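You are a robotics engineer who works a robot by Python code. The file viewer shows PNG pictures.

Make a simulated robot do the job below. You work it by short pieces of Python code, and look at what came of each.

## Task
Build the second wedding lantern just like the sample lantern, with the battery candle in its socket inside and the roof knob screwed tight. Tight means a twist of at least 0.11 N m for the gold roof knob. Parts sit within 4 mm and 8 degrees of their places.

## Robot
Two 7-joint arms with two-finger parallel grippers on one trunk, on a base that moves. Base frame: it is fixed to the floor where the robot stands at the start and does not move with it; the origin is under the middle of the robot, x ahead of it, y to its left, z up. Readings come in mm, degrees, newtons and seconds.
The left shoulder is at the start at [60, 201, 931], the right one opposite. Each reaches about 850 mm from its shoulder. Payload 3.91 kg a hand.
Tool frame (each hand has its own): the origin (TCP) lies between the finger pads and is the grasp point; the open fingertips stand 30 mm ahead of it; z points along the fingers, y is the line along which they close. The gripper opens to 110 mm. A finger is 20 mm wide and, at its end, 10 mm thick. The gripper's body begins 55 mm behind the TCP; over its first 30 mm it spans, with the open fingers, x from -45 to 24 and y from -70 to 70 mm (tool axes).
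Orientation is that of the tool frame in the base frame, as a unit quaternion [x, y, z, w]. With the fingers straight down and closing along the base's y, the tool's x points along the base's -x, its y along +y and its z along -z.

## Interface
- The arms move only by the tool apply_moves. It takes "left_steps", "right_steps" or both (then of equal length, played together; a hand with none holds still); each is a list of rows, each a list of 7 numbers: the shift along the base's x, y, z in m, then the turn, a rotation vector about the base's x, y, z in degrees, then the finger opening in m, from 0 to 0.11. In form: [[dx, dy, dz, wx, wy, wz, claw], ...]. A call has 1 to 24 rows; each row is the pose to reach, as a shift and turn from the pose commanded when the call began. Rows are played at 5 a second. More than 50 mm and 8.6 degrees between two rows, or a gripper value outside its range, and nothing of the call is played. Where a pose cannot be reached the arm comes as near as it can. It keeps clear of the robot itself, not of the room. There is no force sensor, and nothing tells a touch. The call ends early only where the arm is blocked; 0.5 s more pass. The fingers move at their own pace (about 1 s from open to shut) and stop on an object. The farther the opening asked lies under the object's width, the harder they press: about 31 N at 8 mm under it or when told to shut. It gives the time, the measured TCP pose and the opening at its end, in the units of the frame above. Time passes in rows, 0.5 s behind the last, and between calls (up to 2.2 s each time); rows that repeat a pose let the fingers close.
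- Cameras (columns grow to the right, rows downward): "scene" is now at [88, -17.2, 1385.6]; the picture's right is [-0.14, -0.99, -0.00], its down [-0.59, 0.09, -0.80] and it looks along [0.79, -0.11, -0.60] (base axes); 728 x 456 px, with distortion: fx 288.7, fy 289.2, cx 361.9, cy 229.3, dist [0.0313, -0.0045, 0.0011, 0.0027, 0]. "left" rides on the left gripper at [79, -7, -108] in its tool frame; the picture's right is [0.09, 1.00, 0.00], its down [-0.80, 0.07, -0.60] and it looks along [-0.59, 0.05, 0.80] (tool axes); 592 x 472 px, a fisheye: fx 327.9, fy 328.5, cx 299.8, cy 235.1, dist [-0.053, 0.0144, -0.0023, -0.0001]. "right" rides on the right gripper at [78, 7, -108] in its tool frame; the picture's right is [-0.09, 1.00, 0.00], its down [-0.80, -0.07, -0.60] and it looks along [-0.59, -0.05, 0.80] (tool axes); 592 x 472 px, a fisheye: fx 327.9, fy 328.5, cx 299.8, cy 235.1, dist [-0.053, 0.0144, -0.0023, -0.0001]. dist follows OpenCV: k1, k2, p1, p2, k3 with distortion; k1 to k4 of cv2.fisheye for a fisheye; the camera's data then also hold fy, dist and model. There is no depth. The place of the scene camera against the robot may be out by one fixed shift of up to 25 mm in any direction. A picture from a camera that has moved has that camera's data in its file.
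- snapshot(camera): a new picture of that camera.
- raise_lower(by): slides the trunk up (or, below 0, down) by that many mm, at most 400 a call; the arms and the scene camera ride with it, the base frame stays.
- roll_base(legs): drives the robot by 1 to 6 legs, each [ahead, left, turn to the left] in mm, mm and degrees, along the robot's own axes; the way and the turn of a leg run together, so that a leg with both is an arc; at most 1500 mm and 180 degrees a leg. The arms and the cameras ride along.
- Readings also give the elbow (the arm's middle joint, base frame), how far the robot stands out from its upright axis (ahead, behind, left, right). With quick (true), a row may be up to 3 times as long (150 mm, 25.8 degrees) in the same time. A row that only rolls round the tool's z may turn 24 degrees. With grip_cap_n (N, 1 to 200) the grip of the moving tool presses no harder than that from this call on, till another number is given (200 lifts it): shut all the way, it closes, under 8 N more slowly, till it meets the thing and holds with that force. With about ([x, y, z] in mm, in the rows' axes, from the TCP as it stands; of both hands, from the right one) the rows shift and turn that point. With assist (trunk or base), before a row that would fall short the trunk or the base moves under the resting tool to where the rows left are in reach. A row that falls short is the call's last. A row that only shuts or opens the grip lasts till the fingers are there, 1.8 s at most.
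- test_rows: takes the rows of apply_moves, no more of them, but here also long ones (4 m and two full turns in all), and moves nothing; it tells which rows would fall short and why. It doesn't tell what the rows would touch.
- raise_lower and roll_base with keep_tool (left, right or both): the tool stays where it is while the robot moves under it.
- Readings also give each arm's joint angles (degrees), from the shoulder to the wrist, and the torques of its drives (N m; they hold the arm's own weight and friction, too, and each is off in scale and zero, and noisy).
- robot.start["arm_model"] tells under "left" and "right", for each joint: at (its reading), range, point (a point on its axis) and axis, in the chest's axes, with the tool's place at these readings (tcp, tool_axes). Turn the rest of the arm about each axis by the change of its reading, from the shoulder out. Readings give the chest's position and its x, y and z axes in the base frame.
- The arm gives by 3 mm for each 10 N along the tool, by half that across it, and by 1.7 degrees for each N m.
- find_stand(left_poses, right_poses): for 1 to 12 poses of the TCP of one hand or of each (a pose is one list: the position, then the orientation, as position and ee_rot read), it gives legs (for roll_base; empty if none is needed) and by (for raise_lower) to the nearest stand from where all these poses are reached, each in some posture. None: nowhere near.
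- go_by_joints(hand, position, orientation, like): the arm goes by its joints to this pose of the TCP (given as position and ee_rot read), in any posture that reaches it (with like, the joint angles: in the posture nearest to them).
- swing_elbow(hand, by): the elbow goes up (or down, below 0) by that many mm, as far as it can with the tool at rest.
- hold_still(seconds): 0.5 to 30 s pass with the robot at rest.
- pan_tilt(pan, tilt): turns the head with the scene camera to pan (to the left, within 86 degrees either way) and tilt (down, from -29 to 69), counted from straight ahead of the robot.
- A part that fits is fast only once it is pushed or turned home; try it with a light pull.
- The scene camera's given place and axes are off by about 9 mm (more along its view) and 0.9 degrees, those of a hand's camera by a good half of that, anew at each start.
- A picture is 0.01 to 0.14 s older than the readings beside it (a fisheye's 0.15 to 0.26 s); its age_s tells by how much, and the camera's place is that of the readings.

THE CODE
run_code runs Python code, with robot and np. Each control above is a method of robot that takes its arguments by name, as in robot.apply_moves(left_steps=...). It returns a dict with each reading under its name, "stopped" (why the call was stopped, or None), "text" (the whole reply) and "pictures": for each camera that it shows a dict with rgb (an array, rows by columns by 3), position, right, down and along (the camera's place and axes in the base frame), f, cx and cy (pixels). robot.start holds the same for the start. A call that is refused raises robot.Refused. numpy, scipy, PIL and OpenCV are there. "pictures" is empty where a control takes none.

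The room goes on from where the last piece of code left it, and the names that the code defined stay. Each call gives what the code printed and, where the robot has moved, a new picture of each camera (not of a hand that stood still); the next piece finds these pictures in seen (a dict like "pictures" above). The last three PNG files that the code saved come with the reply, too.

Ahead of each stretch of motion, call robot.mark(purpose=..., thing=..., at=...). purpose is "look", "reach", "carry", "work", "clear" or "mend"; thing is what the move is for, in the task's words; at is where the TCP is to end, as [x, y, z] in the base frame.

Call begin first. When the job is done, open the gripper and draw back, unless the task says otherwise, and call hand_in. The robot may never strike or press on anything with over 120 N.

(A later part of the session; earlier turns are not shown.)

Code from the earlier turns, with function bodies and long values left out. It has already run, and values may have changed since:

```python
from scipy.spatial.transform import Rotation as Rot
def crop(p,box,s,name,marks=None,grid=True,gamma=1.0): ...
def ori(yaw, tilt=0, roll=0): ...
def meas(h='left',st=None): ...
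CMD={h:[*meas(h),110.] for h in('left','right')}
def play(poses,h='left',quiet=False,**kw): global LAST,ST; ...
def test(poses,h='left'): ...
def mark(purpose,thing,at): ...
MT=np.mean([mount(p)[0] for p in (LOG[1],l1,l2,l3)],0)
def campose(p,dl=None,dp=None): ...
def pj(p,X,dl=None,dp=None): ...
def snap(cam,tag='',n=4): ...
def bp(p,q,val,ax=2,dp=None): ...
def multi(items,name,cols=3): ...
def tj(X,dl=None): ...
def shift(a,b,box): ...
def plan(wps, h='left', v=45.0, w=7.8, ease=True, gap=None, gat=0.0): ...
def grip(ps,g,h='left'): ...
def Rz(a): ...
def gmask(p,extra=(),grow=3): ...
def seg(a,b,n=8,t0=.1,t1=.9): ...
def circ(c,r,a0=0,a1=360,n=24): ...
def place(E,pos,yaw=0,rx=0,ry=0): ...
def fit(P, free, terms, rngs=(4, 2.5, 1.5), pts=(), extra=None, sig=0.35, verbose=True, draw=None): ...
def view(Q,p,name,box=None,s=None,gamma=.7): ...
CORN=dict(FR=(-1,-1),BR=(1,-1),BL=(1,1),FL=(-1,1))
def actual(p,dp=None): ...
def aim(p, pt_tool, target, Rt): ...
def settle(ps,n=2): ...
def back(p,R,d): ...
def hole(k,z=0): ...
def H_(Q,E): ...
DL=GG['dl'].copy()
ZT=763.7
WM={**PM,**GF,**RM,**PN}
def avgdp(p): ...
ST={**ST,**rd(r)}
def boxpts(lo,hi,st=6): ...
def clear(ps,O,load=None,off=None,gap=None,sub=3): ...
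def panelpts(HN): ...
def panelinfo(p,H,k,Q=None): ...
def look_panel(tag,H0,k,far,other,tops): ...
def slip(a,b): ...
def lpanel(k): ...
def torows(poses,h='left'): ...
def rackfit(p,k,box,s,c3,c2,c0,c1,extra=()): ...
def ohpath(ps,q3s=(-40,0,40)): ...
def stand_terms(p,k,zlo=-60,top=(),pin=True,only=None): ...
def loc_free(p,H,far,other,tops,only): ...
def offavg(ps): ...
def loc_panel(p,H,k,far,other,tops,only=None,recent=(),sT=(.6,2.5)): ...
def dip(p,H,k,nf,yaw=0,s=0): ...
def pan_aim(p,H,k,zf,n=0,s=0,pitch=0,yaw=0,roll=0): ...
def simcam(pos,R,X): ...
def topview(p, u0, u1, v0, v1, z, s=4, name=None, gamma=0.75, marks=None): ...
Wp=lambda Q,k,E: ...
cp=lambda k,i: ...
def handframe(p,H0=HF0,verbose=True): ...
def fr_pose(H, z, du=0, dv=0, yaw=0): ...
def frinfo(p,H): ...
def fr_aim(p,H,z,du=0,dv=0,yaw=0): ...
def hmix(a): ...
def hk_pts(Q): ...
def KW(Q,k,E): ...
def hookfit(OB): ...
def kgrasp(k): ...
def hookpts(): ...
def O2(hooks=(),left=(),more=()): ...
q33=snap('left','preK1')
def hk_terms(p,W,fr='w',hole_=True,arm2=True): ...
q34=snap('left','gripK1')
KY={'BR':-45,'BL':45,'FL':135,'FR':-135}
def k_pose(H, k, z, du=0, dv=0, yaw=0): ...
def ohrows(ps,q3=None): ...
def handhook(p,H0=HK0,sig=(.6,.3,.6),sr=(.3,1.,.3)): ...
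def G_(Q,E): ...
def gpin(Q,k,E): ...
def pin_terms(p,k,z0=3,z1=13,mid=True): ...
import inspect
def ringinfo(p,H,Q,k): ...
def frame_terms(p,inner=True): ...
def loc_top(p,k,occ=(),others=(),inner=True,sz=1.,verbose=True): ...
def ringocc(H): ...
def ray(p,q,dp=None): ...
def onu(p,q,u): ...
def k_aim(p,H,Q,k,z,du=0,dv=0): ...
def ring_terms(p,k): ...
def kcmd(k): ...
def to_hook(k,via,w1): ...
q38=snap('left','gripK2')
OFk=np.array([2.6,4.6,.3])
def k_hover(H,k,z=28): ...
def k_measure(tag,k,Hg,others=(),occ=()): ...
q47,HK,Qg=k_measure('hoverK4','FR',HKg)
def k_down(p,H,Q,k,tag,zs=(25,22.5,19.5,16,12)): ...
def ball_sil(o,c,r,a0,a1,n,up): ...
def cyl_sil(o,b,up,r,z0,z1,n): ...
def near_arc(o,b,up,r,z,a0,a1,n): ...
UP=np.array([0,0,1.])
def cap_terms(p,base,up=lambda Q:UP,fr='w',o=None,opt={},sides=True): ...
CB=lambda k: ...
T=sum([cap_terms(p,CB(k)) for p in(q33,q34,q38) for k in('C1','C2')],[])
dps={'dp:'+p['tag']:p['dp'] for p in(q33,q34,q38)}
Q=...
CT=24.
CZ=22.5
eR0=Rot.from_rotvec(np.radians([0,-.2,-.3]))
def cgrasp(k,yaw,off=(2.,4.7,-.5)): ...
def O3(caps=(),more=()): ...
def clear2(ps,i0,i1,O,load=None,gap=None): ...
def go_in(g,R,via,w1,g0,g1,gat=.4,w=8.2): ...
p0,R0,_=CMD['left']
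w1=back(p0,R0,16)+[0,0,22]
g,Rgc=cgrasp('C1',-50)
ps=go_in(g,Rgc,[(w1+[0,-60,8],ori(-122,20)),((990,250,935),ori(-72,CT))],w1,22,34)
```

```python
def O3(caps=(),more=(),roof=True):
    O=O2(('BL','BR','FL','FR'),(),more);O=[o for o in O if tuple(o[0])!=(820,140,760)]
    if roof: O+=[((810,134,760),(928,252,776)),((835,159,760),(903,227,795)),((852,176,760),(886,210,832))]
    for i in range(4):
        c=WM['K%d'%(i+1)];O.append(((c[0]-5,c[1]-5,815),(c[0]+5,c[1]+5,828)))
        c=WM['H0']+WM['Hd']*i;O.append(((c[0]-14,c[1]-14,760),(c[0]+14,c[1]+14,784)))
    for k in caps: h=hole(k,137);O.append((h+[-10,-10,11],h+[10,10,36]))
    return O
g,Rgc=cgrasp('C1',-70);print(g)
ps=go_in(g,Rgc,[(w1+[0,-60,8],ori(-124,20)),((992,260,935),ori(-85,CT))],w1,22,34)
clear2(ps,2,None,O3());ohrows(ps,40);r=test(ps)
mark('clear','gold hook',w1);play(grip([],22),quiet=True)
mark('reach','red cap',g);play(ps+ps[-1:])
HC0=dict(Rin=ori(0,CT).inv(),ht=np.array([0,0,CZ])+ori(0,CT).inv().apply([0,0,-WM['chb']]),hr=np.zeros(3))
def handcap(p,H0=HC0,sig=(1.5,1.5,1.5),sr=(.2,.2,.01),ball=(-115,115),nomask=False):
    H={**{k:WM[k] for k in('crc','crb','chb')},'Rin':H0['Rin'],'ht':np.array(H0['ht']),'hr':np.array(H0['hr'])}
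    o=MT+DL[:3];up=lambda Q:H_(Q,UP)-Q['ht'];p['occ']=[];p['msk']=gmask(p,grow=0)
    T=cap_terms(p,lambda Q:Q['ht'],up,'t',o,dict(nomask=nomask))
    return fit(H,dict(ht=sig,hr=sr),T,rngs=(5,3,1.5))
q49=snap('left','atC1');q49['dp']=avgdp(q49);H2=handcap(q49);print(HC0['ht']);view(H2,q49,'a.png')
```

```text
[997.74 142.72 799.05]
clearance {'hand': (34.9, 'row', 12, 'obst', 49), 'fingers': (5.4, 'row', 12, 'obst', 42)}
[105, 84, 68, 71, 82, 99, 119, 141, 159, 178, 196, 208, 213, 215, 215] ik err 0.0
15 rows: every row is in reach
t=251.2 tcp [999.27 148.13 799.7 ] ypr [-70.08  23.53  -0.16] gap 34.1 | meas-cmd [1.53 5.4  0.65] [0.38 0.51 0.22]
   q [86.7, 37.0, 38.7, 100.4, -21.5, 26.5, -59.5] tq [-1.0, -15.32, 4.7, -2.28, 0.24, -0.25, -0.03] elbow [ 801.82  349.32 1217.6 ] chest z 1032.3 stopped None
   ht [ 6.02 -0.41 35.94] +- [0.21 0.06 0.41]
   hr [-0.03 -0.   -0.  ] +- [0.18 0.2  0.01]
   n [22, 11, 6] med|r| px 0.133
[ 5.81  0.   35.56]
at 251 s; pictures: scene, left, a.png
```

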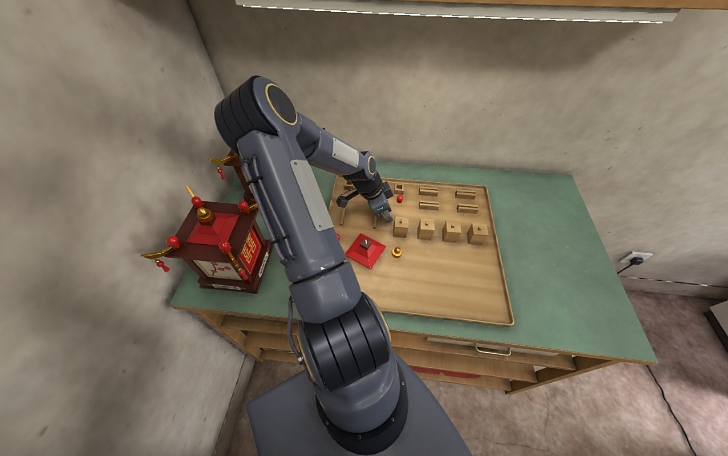

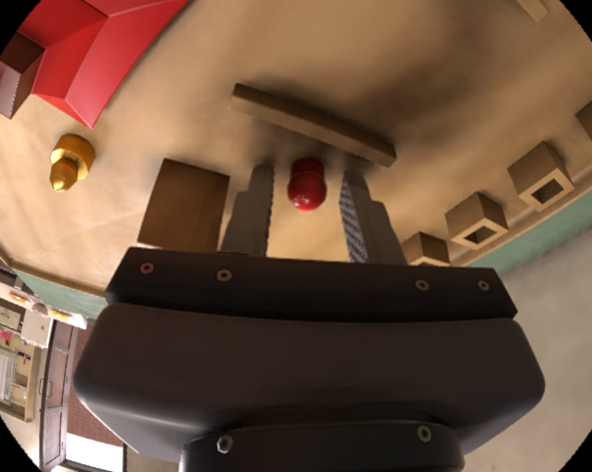

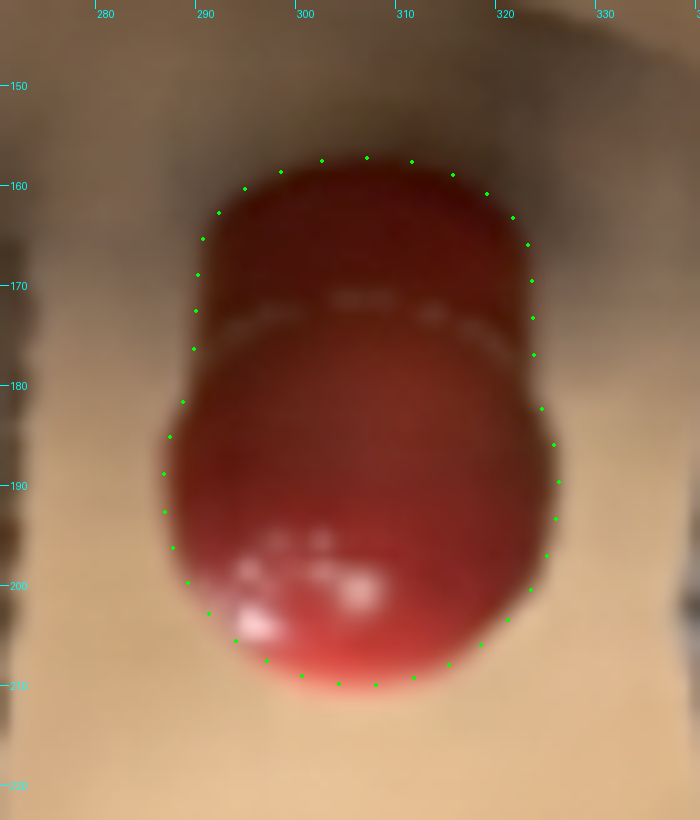

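```python
play(grip([],0),grip_cap_n=40,quiet=True);print(ST['left_finger_gap'])
q50=snap('left','gripC1');q50['dp']=avgdp(q50);H2['ht'][1]=0;HCg=handcap(q50,H2,sig=(.7,.5,.7),sr=(1.5,1.5,.01),nomask=True);view(HCg,q50,'a.png')
def c_hover(H,k,yaw,z=28):
    Rt=ori(yaw,CT);a,b=CORN[k];bias=1.6*np.array([np.cos(np.radians(yaw)),np.sin(np.radians(yaw)),0])
    return G_(WM,np.array([a*55,b*55,z]))+bias-Rt.apply(H['ht'])-OFk,eR0*Rt
def cappts(): return boxpts((-9,-9,0),(9,9,24),3)
hp_,hR=c_hover(HCg,'BR',-30);print(hp_)
ps2=plan([(g+[0,0,22],Rgc),(g+[14,35,85],ori(-66,CT)),((1070,330,990),ori(-42,CT)),(hp_+[-16,-22,10],hR),(hp_,hR)])
clear2(ps2,1,None,O3(),H_(HCg,cappts()),gap=19);ohrows(ps2,40);r=test(ps2)
```

```text
18.2
   ht [ 5.37  0.34 37.16] +- [0.21 0.12 0.42]
   hr [ 1.12  2.01 -0.  ] +- [0.61 1.26 0.01]
   n [22, 11, 6] med|r| px 0.23
[1127.3   459.85  994.03]
clearance {'hand': (60.7, 'row', 0, 'obst', 48), 'fingers': (10.6, 'row', 9, 'obst', 3), 'load': (3.8, 'row', 9, 'obst', 3)}
[207, 190, 171, 149, 125, 105, 92, 84, 83, 93, 100] ik err 0.0
11 rows: every row is in reach
at 252 s; pictures: scene, left, a.png
```

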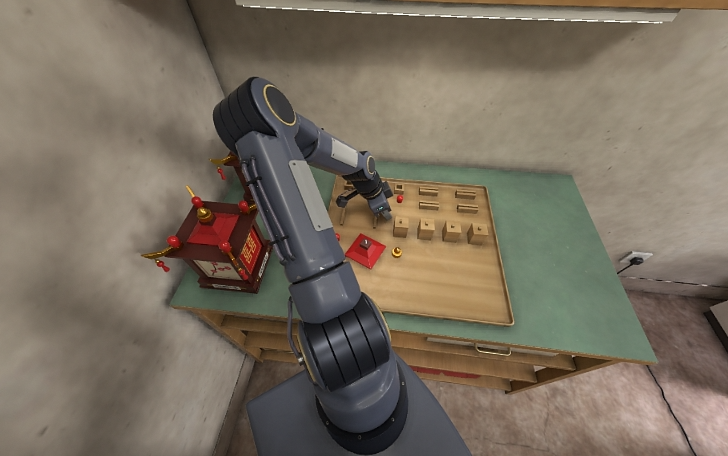

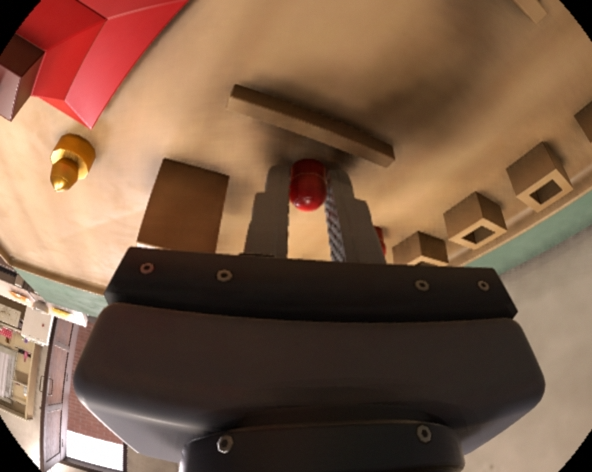

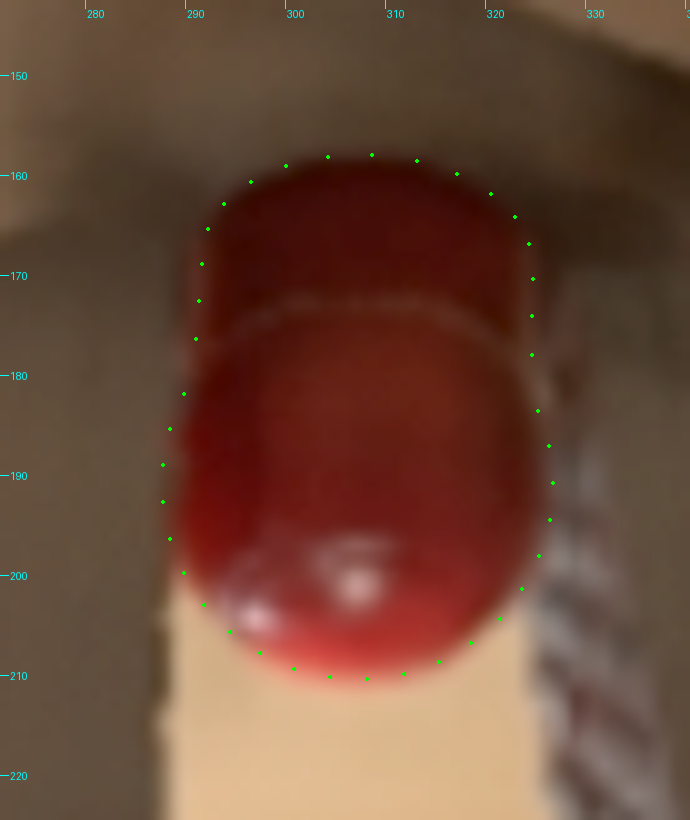

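```python
H2['ht']=np.array([5.9,0,35.8])
def heldcap(p,H0): return handcap(p,H0,sig=(.7,.4,.12),sr=(1.,.8,.01),nomask=True)
HCg=heldcap(q50,H2)
hp_,hR=c_hover(HCg,'BR',-30)
ps2=plan([(g+[0,0,22],Rgc),(g+[14,35,85],ori(-66,CT)),((1070,330,990),ori(-42,CT)),(hp_+[-16,-22,10],hR),(hp_,hR)])
mark('carry','red cap',c_hover(HCg,'BR',-30,11.3)[0])
play(settle(ps2))
def hk_on(Q,k,E):
    a,b=CORN[k];return G_(Q,place(E,(a*55+Q['N'+k][0],b*55+Q['N'+k][1],0),KY[k]))
def hook_occ(p,ks='FR BR BL FL'.split(),Q=None):
    Q=Q or WM;o=[]
    for k in ks:
        for E in(boxpts((-8,-8,0),(8,8,24),6)@Rz(45).as_matrix().T,boxpts((8,-3,0),(60,3,27),8)):
            X=hk_on(Q,k,E);c,R=campose(p,None,p['dp'])
            if ((X-c)@R)[:,2].min()>5: o.append(np.clip(pj(p,X,None,p['dp']),-2000,2000))
    return o
def capinfo(p,H,Q,k):
    t,R=actual(p);c=t+R.apply(H['ht']);up=R.apply(H_(H,UP)-H['ht'])
    print('cap-pin',c-gpin(Q,k,np.zeros(3)),'lean',np.degrees(up[:2]),'act-cmd',t-p['cmd'][0])
def c_measure(tag,k,Hg,yaw):
    p=snap('left',tag);p['dp']=avgdp(p);H=heldcap(p,Hg);g0=WM['g'].copy();WM['g']=g0+1.6*np.array([np.cos(np.radians(yaw)),np.sin(np.radians(yaw)),0])
    Q=loc_top(p,None,hook_occ(p)+[tj(H_(H,cappts()))]);WM['g']=g0;capinfo(p,H,Q,k)
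    m=pj(p,hk_on(Q,k,np.array([hk_pts(WM)[n] for n in('Tb','Tl','Tr','Bb','Bl','Br','bend_tl','bend_tr','tipl','tipr')])),None,p['dp'])
    view(Q,p,'a.png',gamma=.6,box=(100,0,570,230),s=3);crop(p,(265,105,350,215),8,'b.png',marks=m,gamma=.6);return p,H,Q
WM['NBR']=np.array([.4,-.2]);WM['NFL']=np.array([.1,.4]);WM['NBL']=np.array([.1,.2]);WM['NFR']=np.array([-.3,.2])
q51,HC,Qg=c_measure('hoverC1','BR',HCg,-30)
```

```text
ht [ 5.77  0.22 35.9 ] +- [0.12 0.11 0.12]
   hr [1.04 0.05 0.  ] +- [0.57 0.72 0.01]
   n [22, 11, 6] med|r| px 0.368
t=255.5 tcp [1130.94  464.64  993.1 ] ypr [-30.21  24.18  -0.55] gap 18.2 | meas-cmd [2.81 5.13 0.06] [-0.56  0.32  0.09]
   q [102.8, 38.6, 40.3, 42.8, -9.7, 70.5, -54.6] tq [0.43, -19.32, 3.26, -5.29, 0.37, -0.39, 0.09] elbow [ 767.08  400.33 1208.6 ] chest z 1030.2 stopped None
   ht [ 5.77  0.17 35.96] +- [0.13 0.09 0.12]
   hr [ 0.55 -0.41 -0.  ] +- [0.58 0.73 0.01]
   n [18, 11, 6] med|r| px 0.312
   g [1084.35  515.11  929.21] +- [0.08 0.04 0.07]
   gyaw -0.85 +- 0.06
   n [24, 9, 20, 13, 12, 6, 0, 0] med|r| px 0.101
cap-pin [-0.43  0.29 28.43] lean [-0.46  0.22] act-cmd [ 2.32  4.75 -0.22]
at 255 s; pictures: scene, left, a.png, b.png
```

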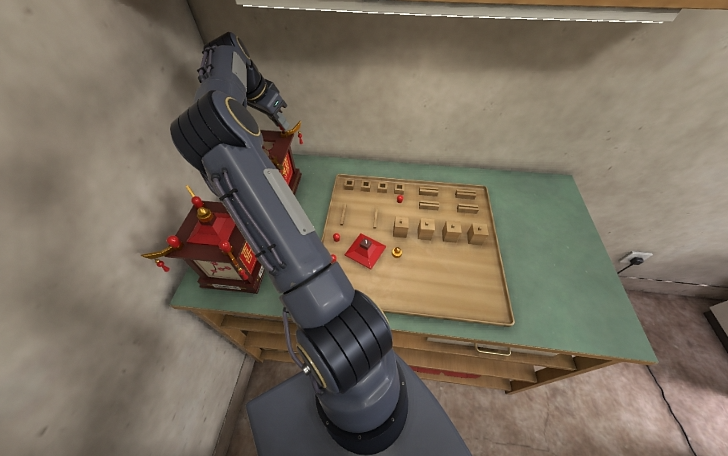

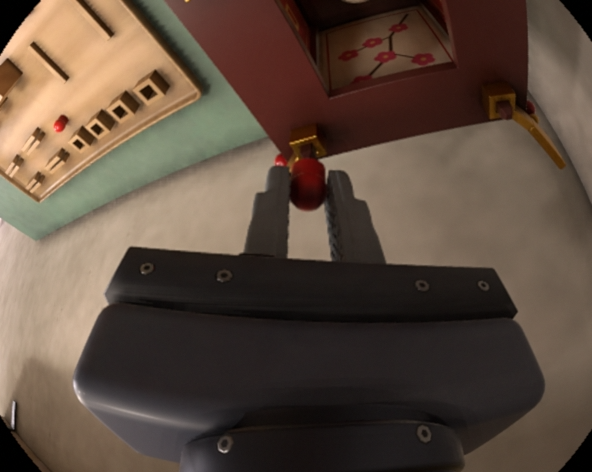

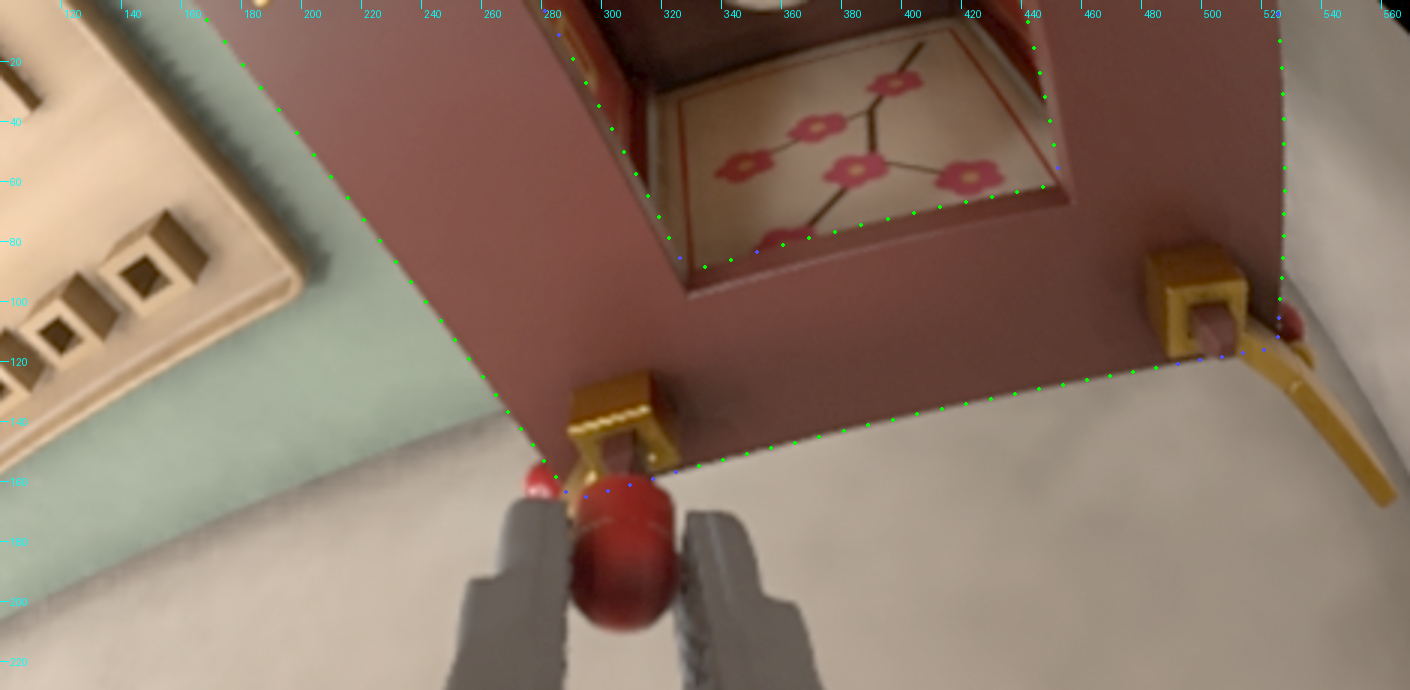

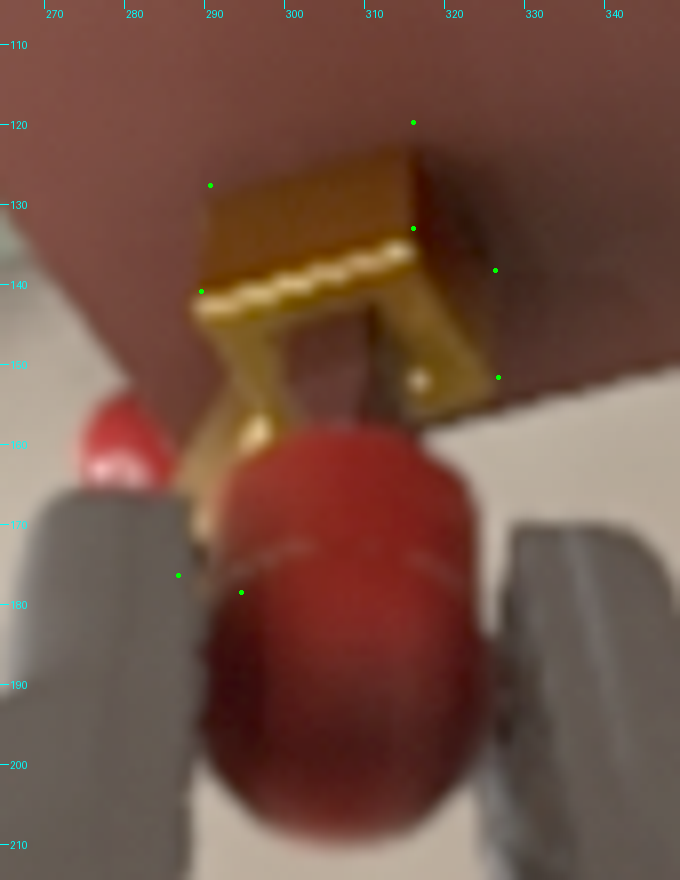

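```python
def c_aim(p,H,Q,k,z,d=(0,0)):
    t,R=actual(p);up=R.apply(H_(H,UP)-H['ht']);Rc=Rot.from_rotvec(np.cross(up,UP)*.6)
    return aim(p,H['ht'],gpin(Q,k,np.zeros(3))+[d[0],d[1],z],Rc*R)
dd=(.4,-.25)
play([(*c_aim(q51,HC,Qg,'BR',z,dd),0.) for z in(25,22,19,16.5)])
print('z cmd 16.5');d=meas()[0]-CMD['left'][0]
q52=snap('left','midC1');q52['dp']=avgdp(q52);H3=heldcap(q52,HC);crop(q52,(265,105,350,215),8,'a.png',gamma=.6)
```

```text
t=256.6 tcp [1131.47  462.13  981.5 ] ypr [-30.2   23.66  -0.04] gap 18.2 | meas-cmd [2.36 3.24 0.34] [0.01 0.24 0.09]
   q [102.6, 39.0, 39.9, 44.2, -10.1, 68.6, -54.6] tq [-0.28, -19.06, 2.77, -5.92, 0.32, -0.16, 0.03] elbow [ 768.54  399.59 1205.6 ] chest z 1030.2 stopped None
z cmd 16.5
   ht [ 5.92  0.01 35.99] +- [0.14 0.13 0.12]
   hr [-0.06  0.29 -0.  ] +- [0.62 0.75 0.01]
   n [21, 7, 6] med|r| px 0.391
at 257 s; pictures: scene, left, a.png
```

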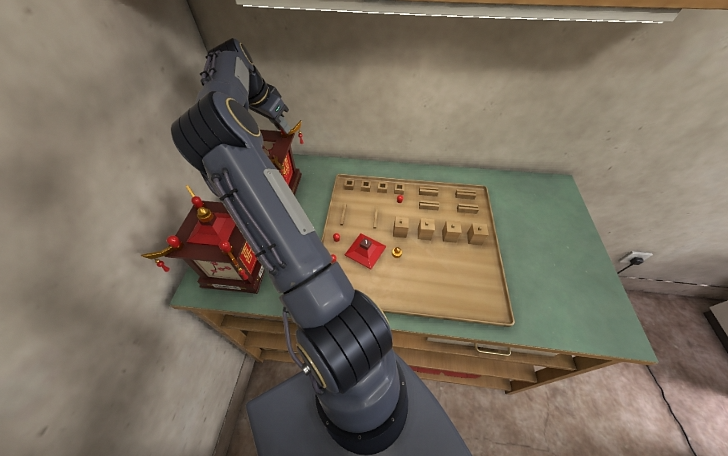

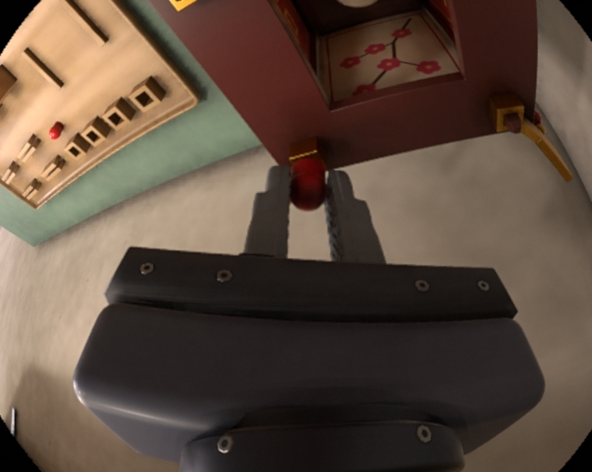

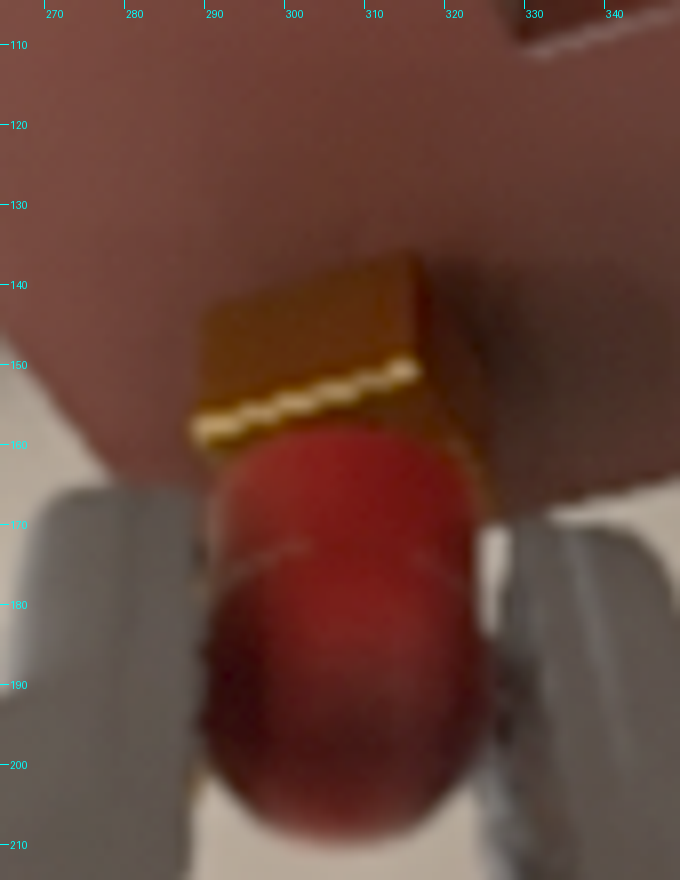

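```python
mark('work','red cap',c_aim(q51,HC,Qg,'BR',11.3,dd)[0])
play([(*c_aim(q51,HC,Qg,'BR',z,dd),0.) for z in(13.5,11,9,7.5,7.5)])
q53=snap('left','pressC1');q53['dp']=avgdp(q53);H3=heldcap(q53,HC);crop(q53,(265,105,350,215),8,'a.png',gamma=.6)
g0=WM['g'].copy();WM['g']=Qg['g'];Q3=loc_top(q53,None,hook_occ(q53)+[tj(H_(HC,cappts()))]);WM['g']=g0;capinfo(q53,H3,Q3,'BR')
```

```text
t=257.7 tcp [1129.72  464.17  978.7 ] ypr [-30.06  24.06   0.15] gap 18.2 | meas-cmd [0.6  5.29 6.54] [-0.03 -0.21  0.24]
   q [103.1, 39.0, 39.9, 45.2, -9.8, 67.5, -55.0] tq [0.62, -12.99, 1.56, -1.38, -0.23, 0.25, 0.01] elbow [ 768.52  403.12 1207.2 ] chest z 1030.3 stopped None
   ht [ 5.96  0.23 35.97] +- [0.13 0.11 0.12]
   hr [0.87 0.16 0.  ] +- [0.6  0.72 0.01]
   n [19, 11, 5] med|r| px 0.365
   g [1083.8   515.17  929.27] +- [0.08 0.04 0.07]
   gyaw -0.81 +- 0.07
   n [19, 13, 18, 14, 14, 8, 0, 0] med|r| px 0.167
cap-pin [-0.88  0.25 14.02] lean [-0.38 -0.95] act-cmd [0.32 4.91 6.4 ]
at 258 s; pictures: scene, a.png
```

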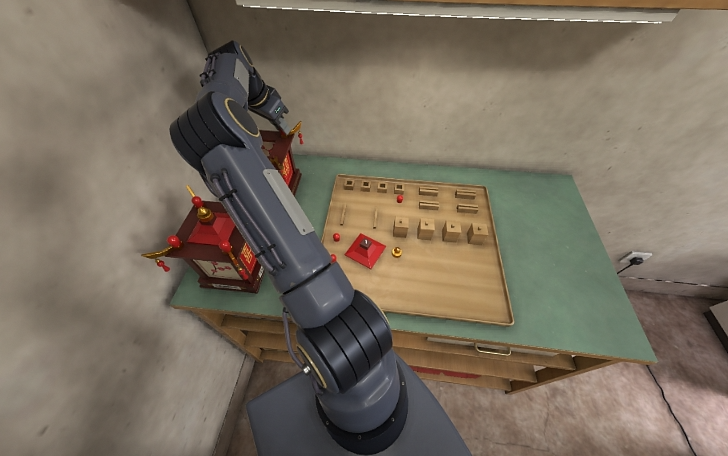

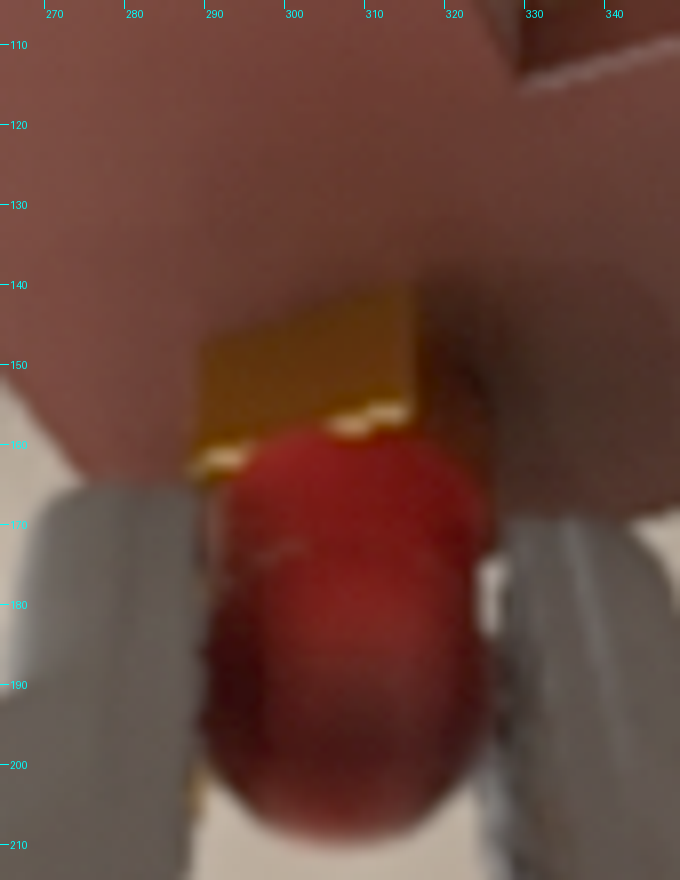

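```python
play([(*c_aim(q51,HC,Qg,'BR',z,(dd[0]+e,dd[1])),0.) for z,e in((4,1.2),(1,2.),(1,2.))])
q54=snap('left','pressC1b');q54['dp']=avgdp(q54)
print('ring',shift(q53,q54,(284,132,322,156)),'cap',shift(q53,q54,(288,185,328,213)))
multi([(q53,(275,125,340,215),8),(q54,(275,125,340,215),8)],'a.png',2)
```

```text
t=258.4 tcp [1132.55  462.65  978.3 ] ypr [-30.1   24.44   0.22] gap 18.2 | meas-cmd [ 1.44  3.76 12.64] [-0.16 -0.56  0.2 ]
   q [102.8, 39.5, 39.9, 44.5, -9.7, 67.5, -55.1] tq [0.64, -6.97, -1.03, 1.13, -0.88, 0.45, -0.06] elbow [ 768.45  399.77 1203.1 ] chest z 1029.1 stopped None
ring [ 0.31 -0.24] cap [0.01 0.04]
at 258 s; pictures: scene, a.png
```

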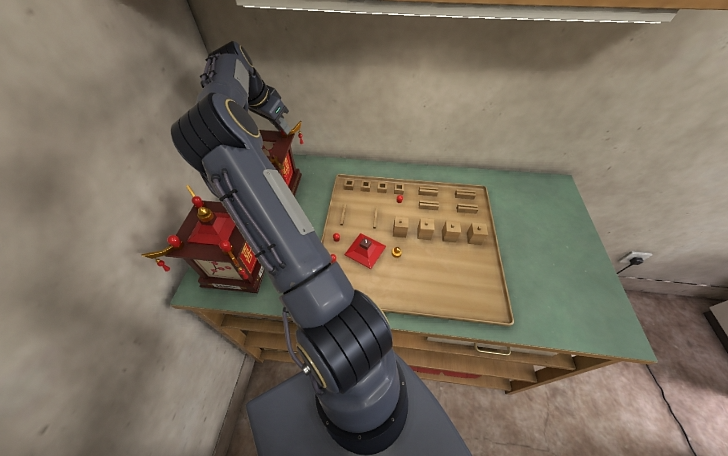

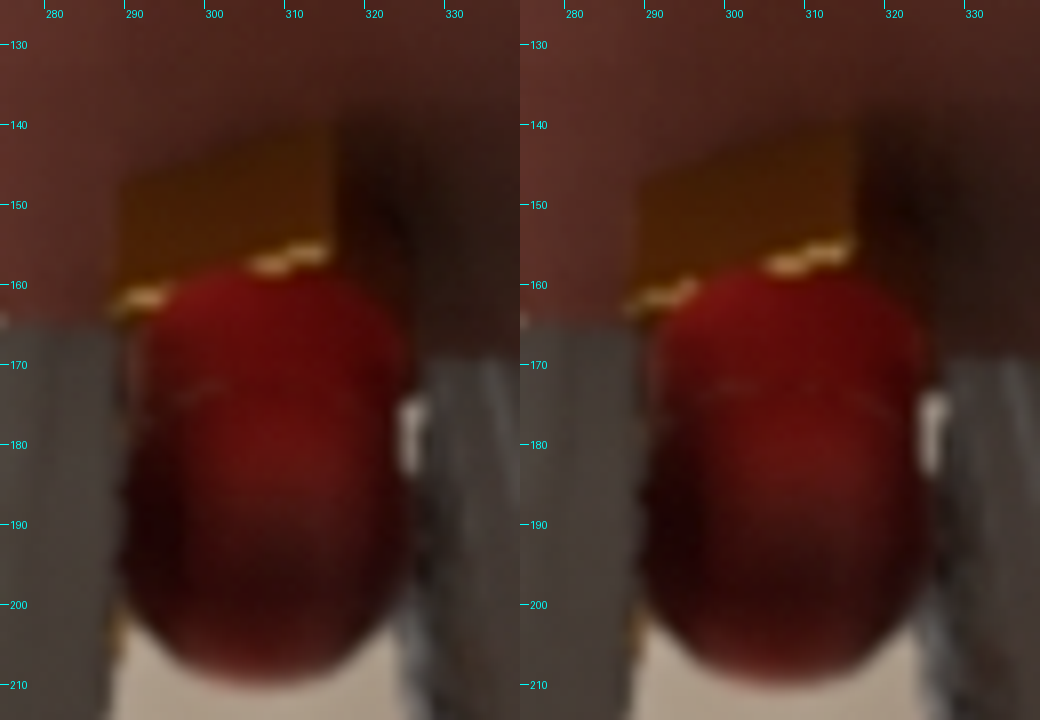

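```python
play([(*c_aim(q51,HC,Qg,'BR',z,(dd[0]+e,dd[1])),0.) for z,e in((8,.8),(14,0),(17,0),(17,0))])
q55=snap('left','pullC1');q55['dp']=avgdp(q55)
print('ring',shift(q53,q55,(284,132,322,156)),'cap',shift(q53,q55,(288,185,328,213)))
multi([(q53,(275,125,340,215),8),(q55,(275,125,340,215),8)],'a.png',2)
```

```text
t=259.3 tcp [1132.3   463.19  979.7 ] ypr [-30.19  23.76   0.02] gap 18.2 | meas-cmd [ 3.18  4.3  -1.96] [0.01 0.13 0.1 ]
   q [102.6, 39.0, 39.6, 44.4, -9.8, 68.4, -54.8] tq [0.3, -20.52, 3.17, -5.25, 0.49, -0.15, 0.08] elbow [ 768.2   398.43 1204.6 ] chest z 1030.5 stopped None
ring [0.09 0.01] cap [0.   0.05]
at 259 s; pictures: scene, a.png
```

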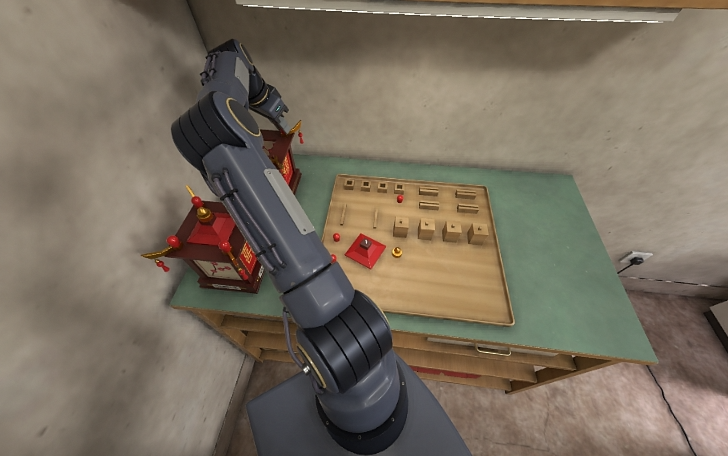

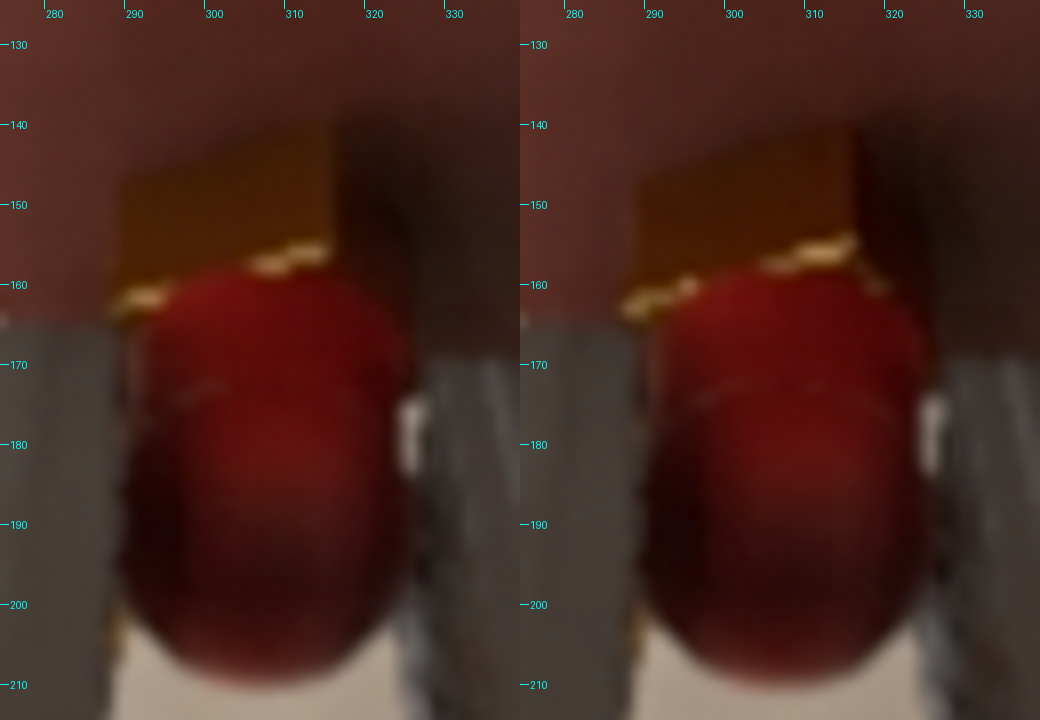

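```python
p0,R0=c_aim(q51,HC,Qg,'BR',14,dd)
sv=list(CMD['left']);CMD['left']=[p0,R0,34.]
w1=back(p0,R0,20)+[0,0,16]
g,Rgc=cgrasp('C2',-12,off=(2.,5.,-.5));print(g)
ps=go_in(g,Rgc,[(w1+[-20,-60,5],ori(-28,CT)),((1055,200,930),ori(-14,CT))],w1,34,34)
clear2(ps,2,None,O3(('BR',)));ohrows(ps,40);CMD['left']=sv;r=test(ps)
print([np.round(x[0]-g).tolist() for x in ps[-6:]])
```

```text
[1059.57   97.51  799.05]
clearance {'hand': (35.8, 'row', 13, 'obst', 49), 'fingers': (10.1, 'row', 13, 'obst', 56)}
[100, 82, 66, 70, 81, 98, 117, 137, 154, 169, 184, 194, 197, 199, 200, 201] ik err 0.0
16 rows: every row is in reach
[[-23.0, 27.0, 91.0], [-28.0, 7.0, 66.0], [-14.0, 3.0, 31.0], [-6.0, 1.0, 13.0], [-2.0, 0.0, 4.0], [0.0, 0.0, 0.0]]
at 259 s; pictures: scene
```

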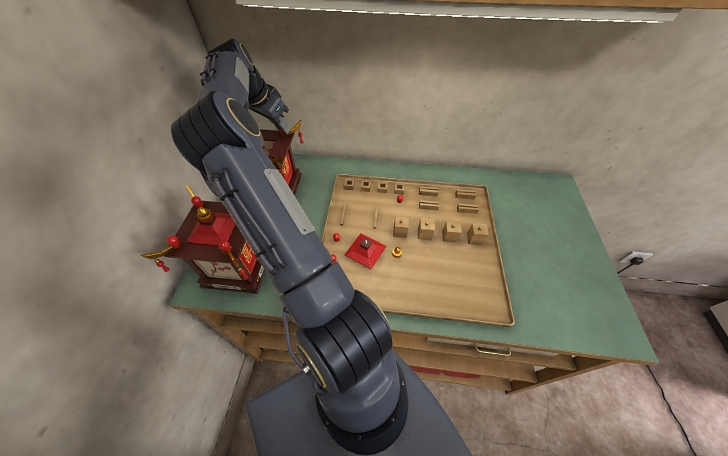

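```python
mark('clear','red cap',w1);play([(p0,R0,0.),(p0,R0,34.)],quiet=True)
mark('reach','red cap',g);play(ps+ps[-1:])
q56=snap('left','atC2');q56['dp']=avgdp(q56);H2=handcap(q56);print(HC0['ht']);view(H2,q56,'a.png')
```

```text
t=264.6 tcp [1061.93  101.79  799.3 ] ypr [-12.11  23.84  -0.18] gap 34.3 | meas-cmd [2.35 4.27 0.25] [-0.14  0.39  0.19]
   q [49.2, 35.9, 6.3, 96.6, -61.8, 17.0, 50.7] tq [-2.85, -15.98, 2.3, -2.88, -0.08, -0.39, 0.02] elbow [ 826.27  228.14 1237.1 ] chest z 1031.4 stopped None
   ht [ 5.46  1.52 39.14] +- [0.23 0.07 0.43]
   hr [-0.04 -0.01  0.  ] +- [0.18 0.2  0.01]
   n [22, 11, 6] med|r| px 0.135
[ 5.81  0.   35.56]
at 265 s; pictures: scene, left, a.png
```

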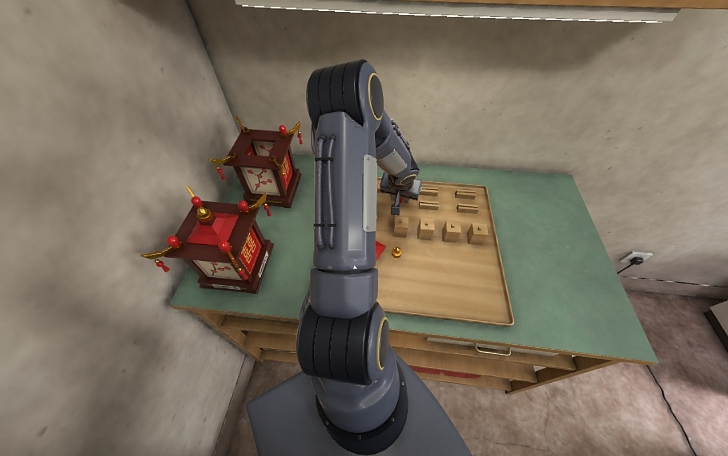

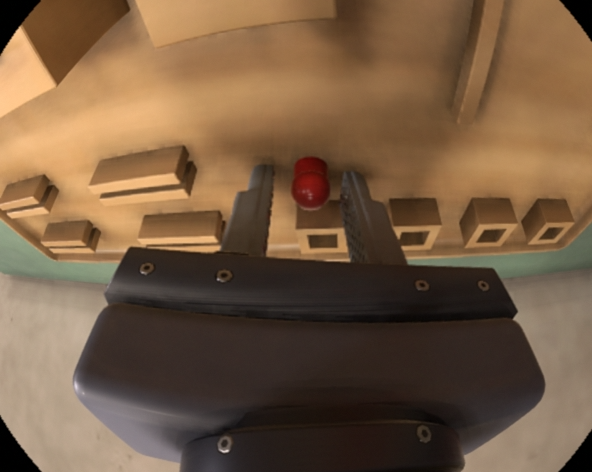

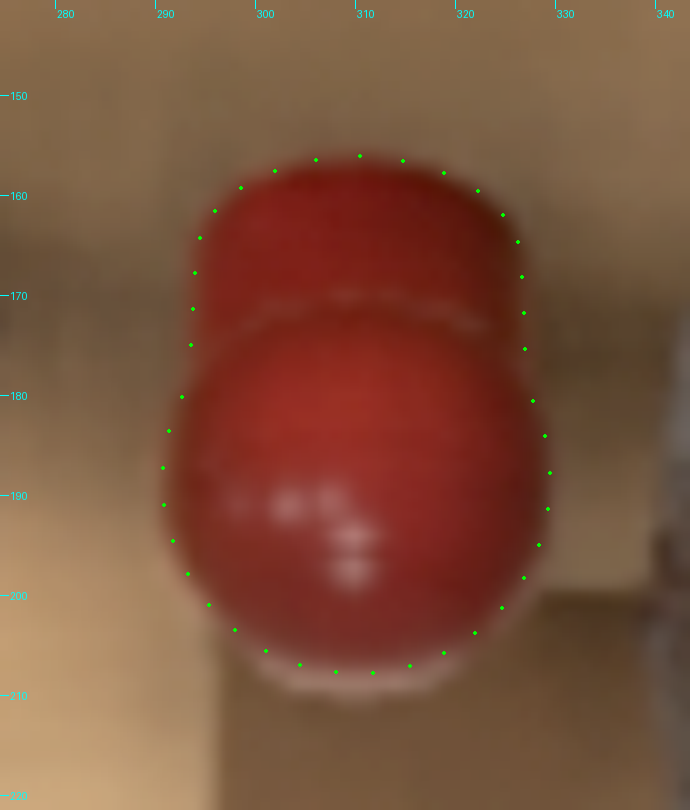

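```python
def standcap(p):
    H0={**HC0,'ht':np.array([5.9,0,35.8])};H={**{k:WM[k] for k in('crc','crb','chb')},**H0};o=MT+DL[:3];p['occ']=[];p['msk']=gmask(p,grow=0)
    T=cap_terms(p,lambda Q:Q['ht'],lambda Q:H_(Q,UP)-Q['ht'],'t',o);up=H0['Rin'].apply(UP)
    return fit(H,dict(ht=3.),T[1:],rngs=(6,3,1.5),extra=lambda Q:[(Q['ht']-H0['ht'])@up/.15])
H2=standcap(q56);d=H2['ht']-np.array([5.9,0,35.8]);g=g+Rgc.apply(d)*[1,1,0];print(d)
play([(g,Rgc,34.),(g,Rgc,0.)],grip_cap_n=40,quiet=True);print(ST['left_finger_gap'])
q57=snap('left','gripC2');q57['dp']=avgdp(q57);H2['ht']=np.array([5.9,0,35.8]);HCg=heldcap(q57,H2)
hp_,hR=c_hover(HCg,'BL',33,29);print(hp_)
ps2=plan([(g+[0,0,22],Rgc),(g+[-4,35,85],ori(-10,CT)),((1066,340,990),ori(12,CT)),((1090,500,1004),ori(30,CT)),(hp_+[-12,-18,8],hR),(hp_,hR)])
clear2(ps2,1,None,O3(('BR',)),H_(HCg,cappts()),gap=19);ohrows(ps2,10);r=test(ps2)
```

```text
ht [ 6.9   1.25 35.4 ] +- [0.13 0.08 0.22]
   n [11, 6] med|r| px 0.153
[ 1.    1.25 -0.4 ]
18.8
   ht [ 5.39 -0.19 35.91] +- [0.15 0.12 0.12]
   hr [-0.29 -0.69  0.  ] +- [0.59 0.76 0.01]
   n [21, 11, 6] med|r| px 0.588
[1129.58  561.59  993.9 ]
clearance {'hand': (55.4, 'row', 12, 'obst', 21), 'fingers': (10.5, 'row', 12, 'obst', 5), 'load': (4.9, 'row', 12, 'obst', 5)}
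[185, 178, 168, 154, 138, 122, 108, 100, 92, 85, 80, 83, 92, 99] ik err 0.0
14 rows: every row is in reach
at 266 s; pictures: scene, left
```

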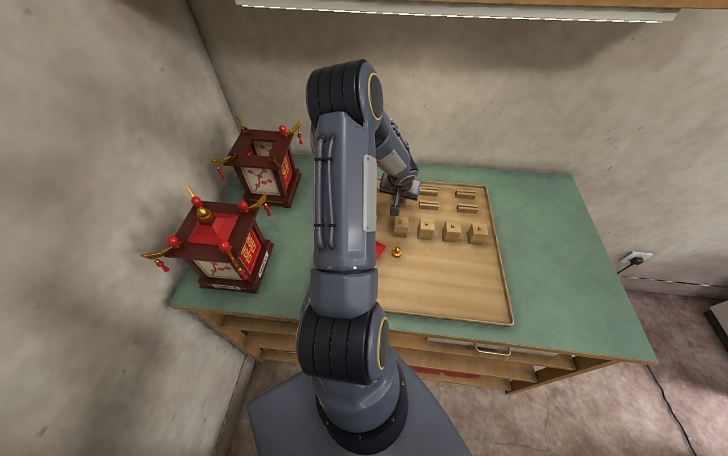

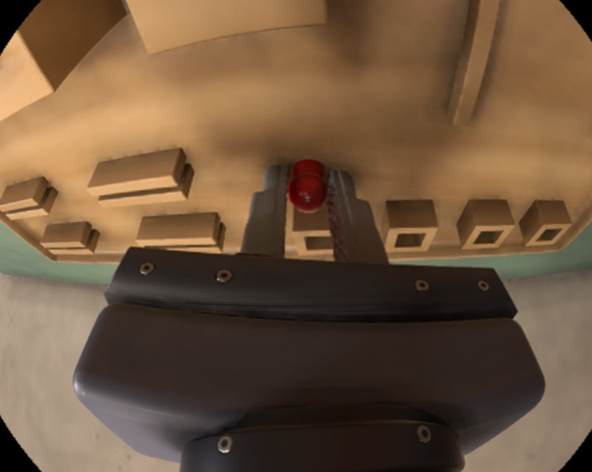

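```python
mark('carry','red cap',c_hover(HCg,'BL',33,12)[0])
play(settle(ps2))
def hook_occ(p,ks='FR BR BL FL'.split(),Q=None):
    Q=Q or WM;o=[]
    for k in ks:
        for E in(boxpts((-9,-9,0),(9,9,36),6)@Rz(45).as_matrix().T,boxpts((8,-3,0),(60,3,27),8)):
            X=hk_on(Q,k,E);c,R=campose(p,None,p['dp'])
            if ((X-c)@R)[:,2].min()>5: o.append(np.clip(pj(p,X,None,p['dp']),-2000,2000))
    return o
WM['kh']=11.8
q58,HC,Qg=c_measure('hoverC2','BL',HCg,33)
```

```text
t=268.8 tcp [1131.91  567.37  993.4 ] ypr [33.05 24.04 -0.32] gap 18.8 | meas-cmd [ 2.32  5.78 -0.5 ] [-0.25 -0.01  0.35]
   q [93.6, 38.0, 14.4, 38.1, -12.6, 60.6, 4.8] tq [0.32, -19.54, 0.69, -6.62, -0.01, -0.41, 0.01] elbow [ 787.62  372.13 1209.3 ] chest z 1031.0 stopped None
   ht [ 5.41  0.16 35.93] +- [0.12 0.09 0.12]
   hr [ 0.68 -1.36  0.  ] +- [0.47 0.71 0.01]
   n [21, 11, 6] med|r| px 0.227
   g [1084.13  517.15  929.61] +- [0.1  0.09 0.13]
   gyaw -0.8 +- 0.07
   n [6, 2, 19, 13, 19, 14, 2, 0] med|r| px 0.123
cap-pin [ 0.03  0.36 28.54] lean [-0.97 -1.08] act-cmd [ 2.3   5.08 -0.72]
at 269 s; pictures: scene, left, a.png, b.png
```

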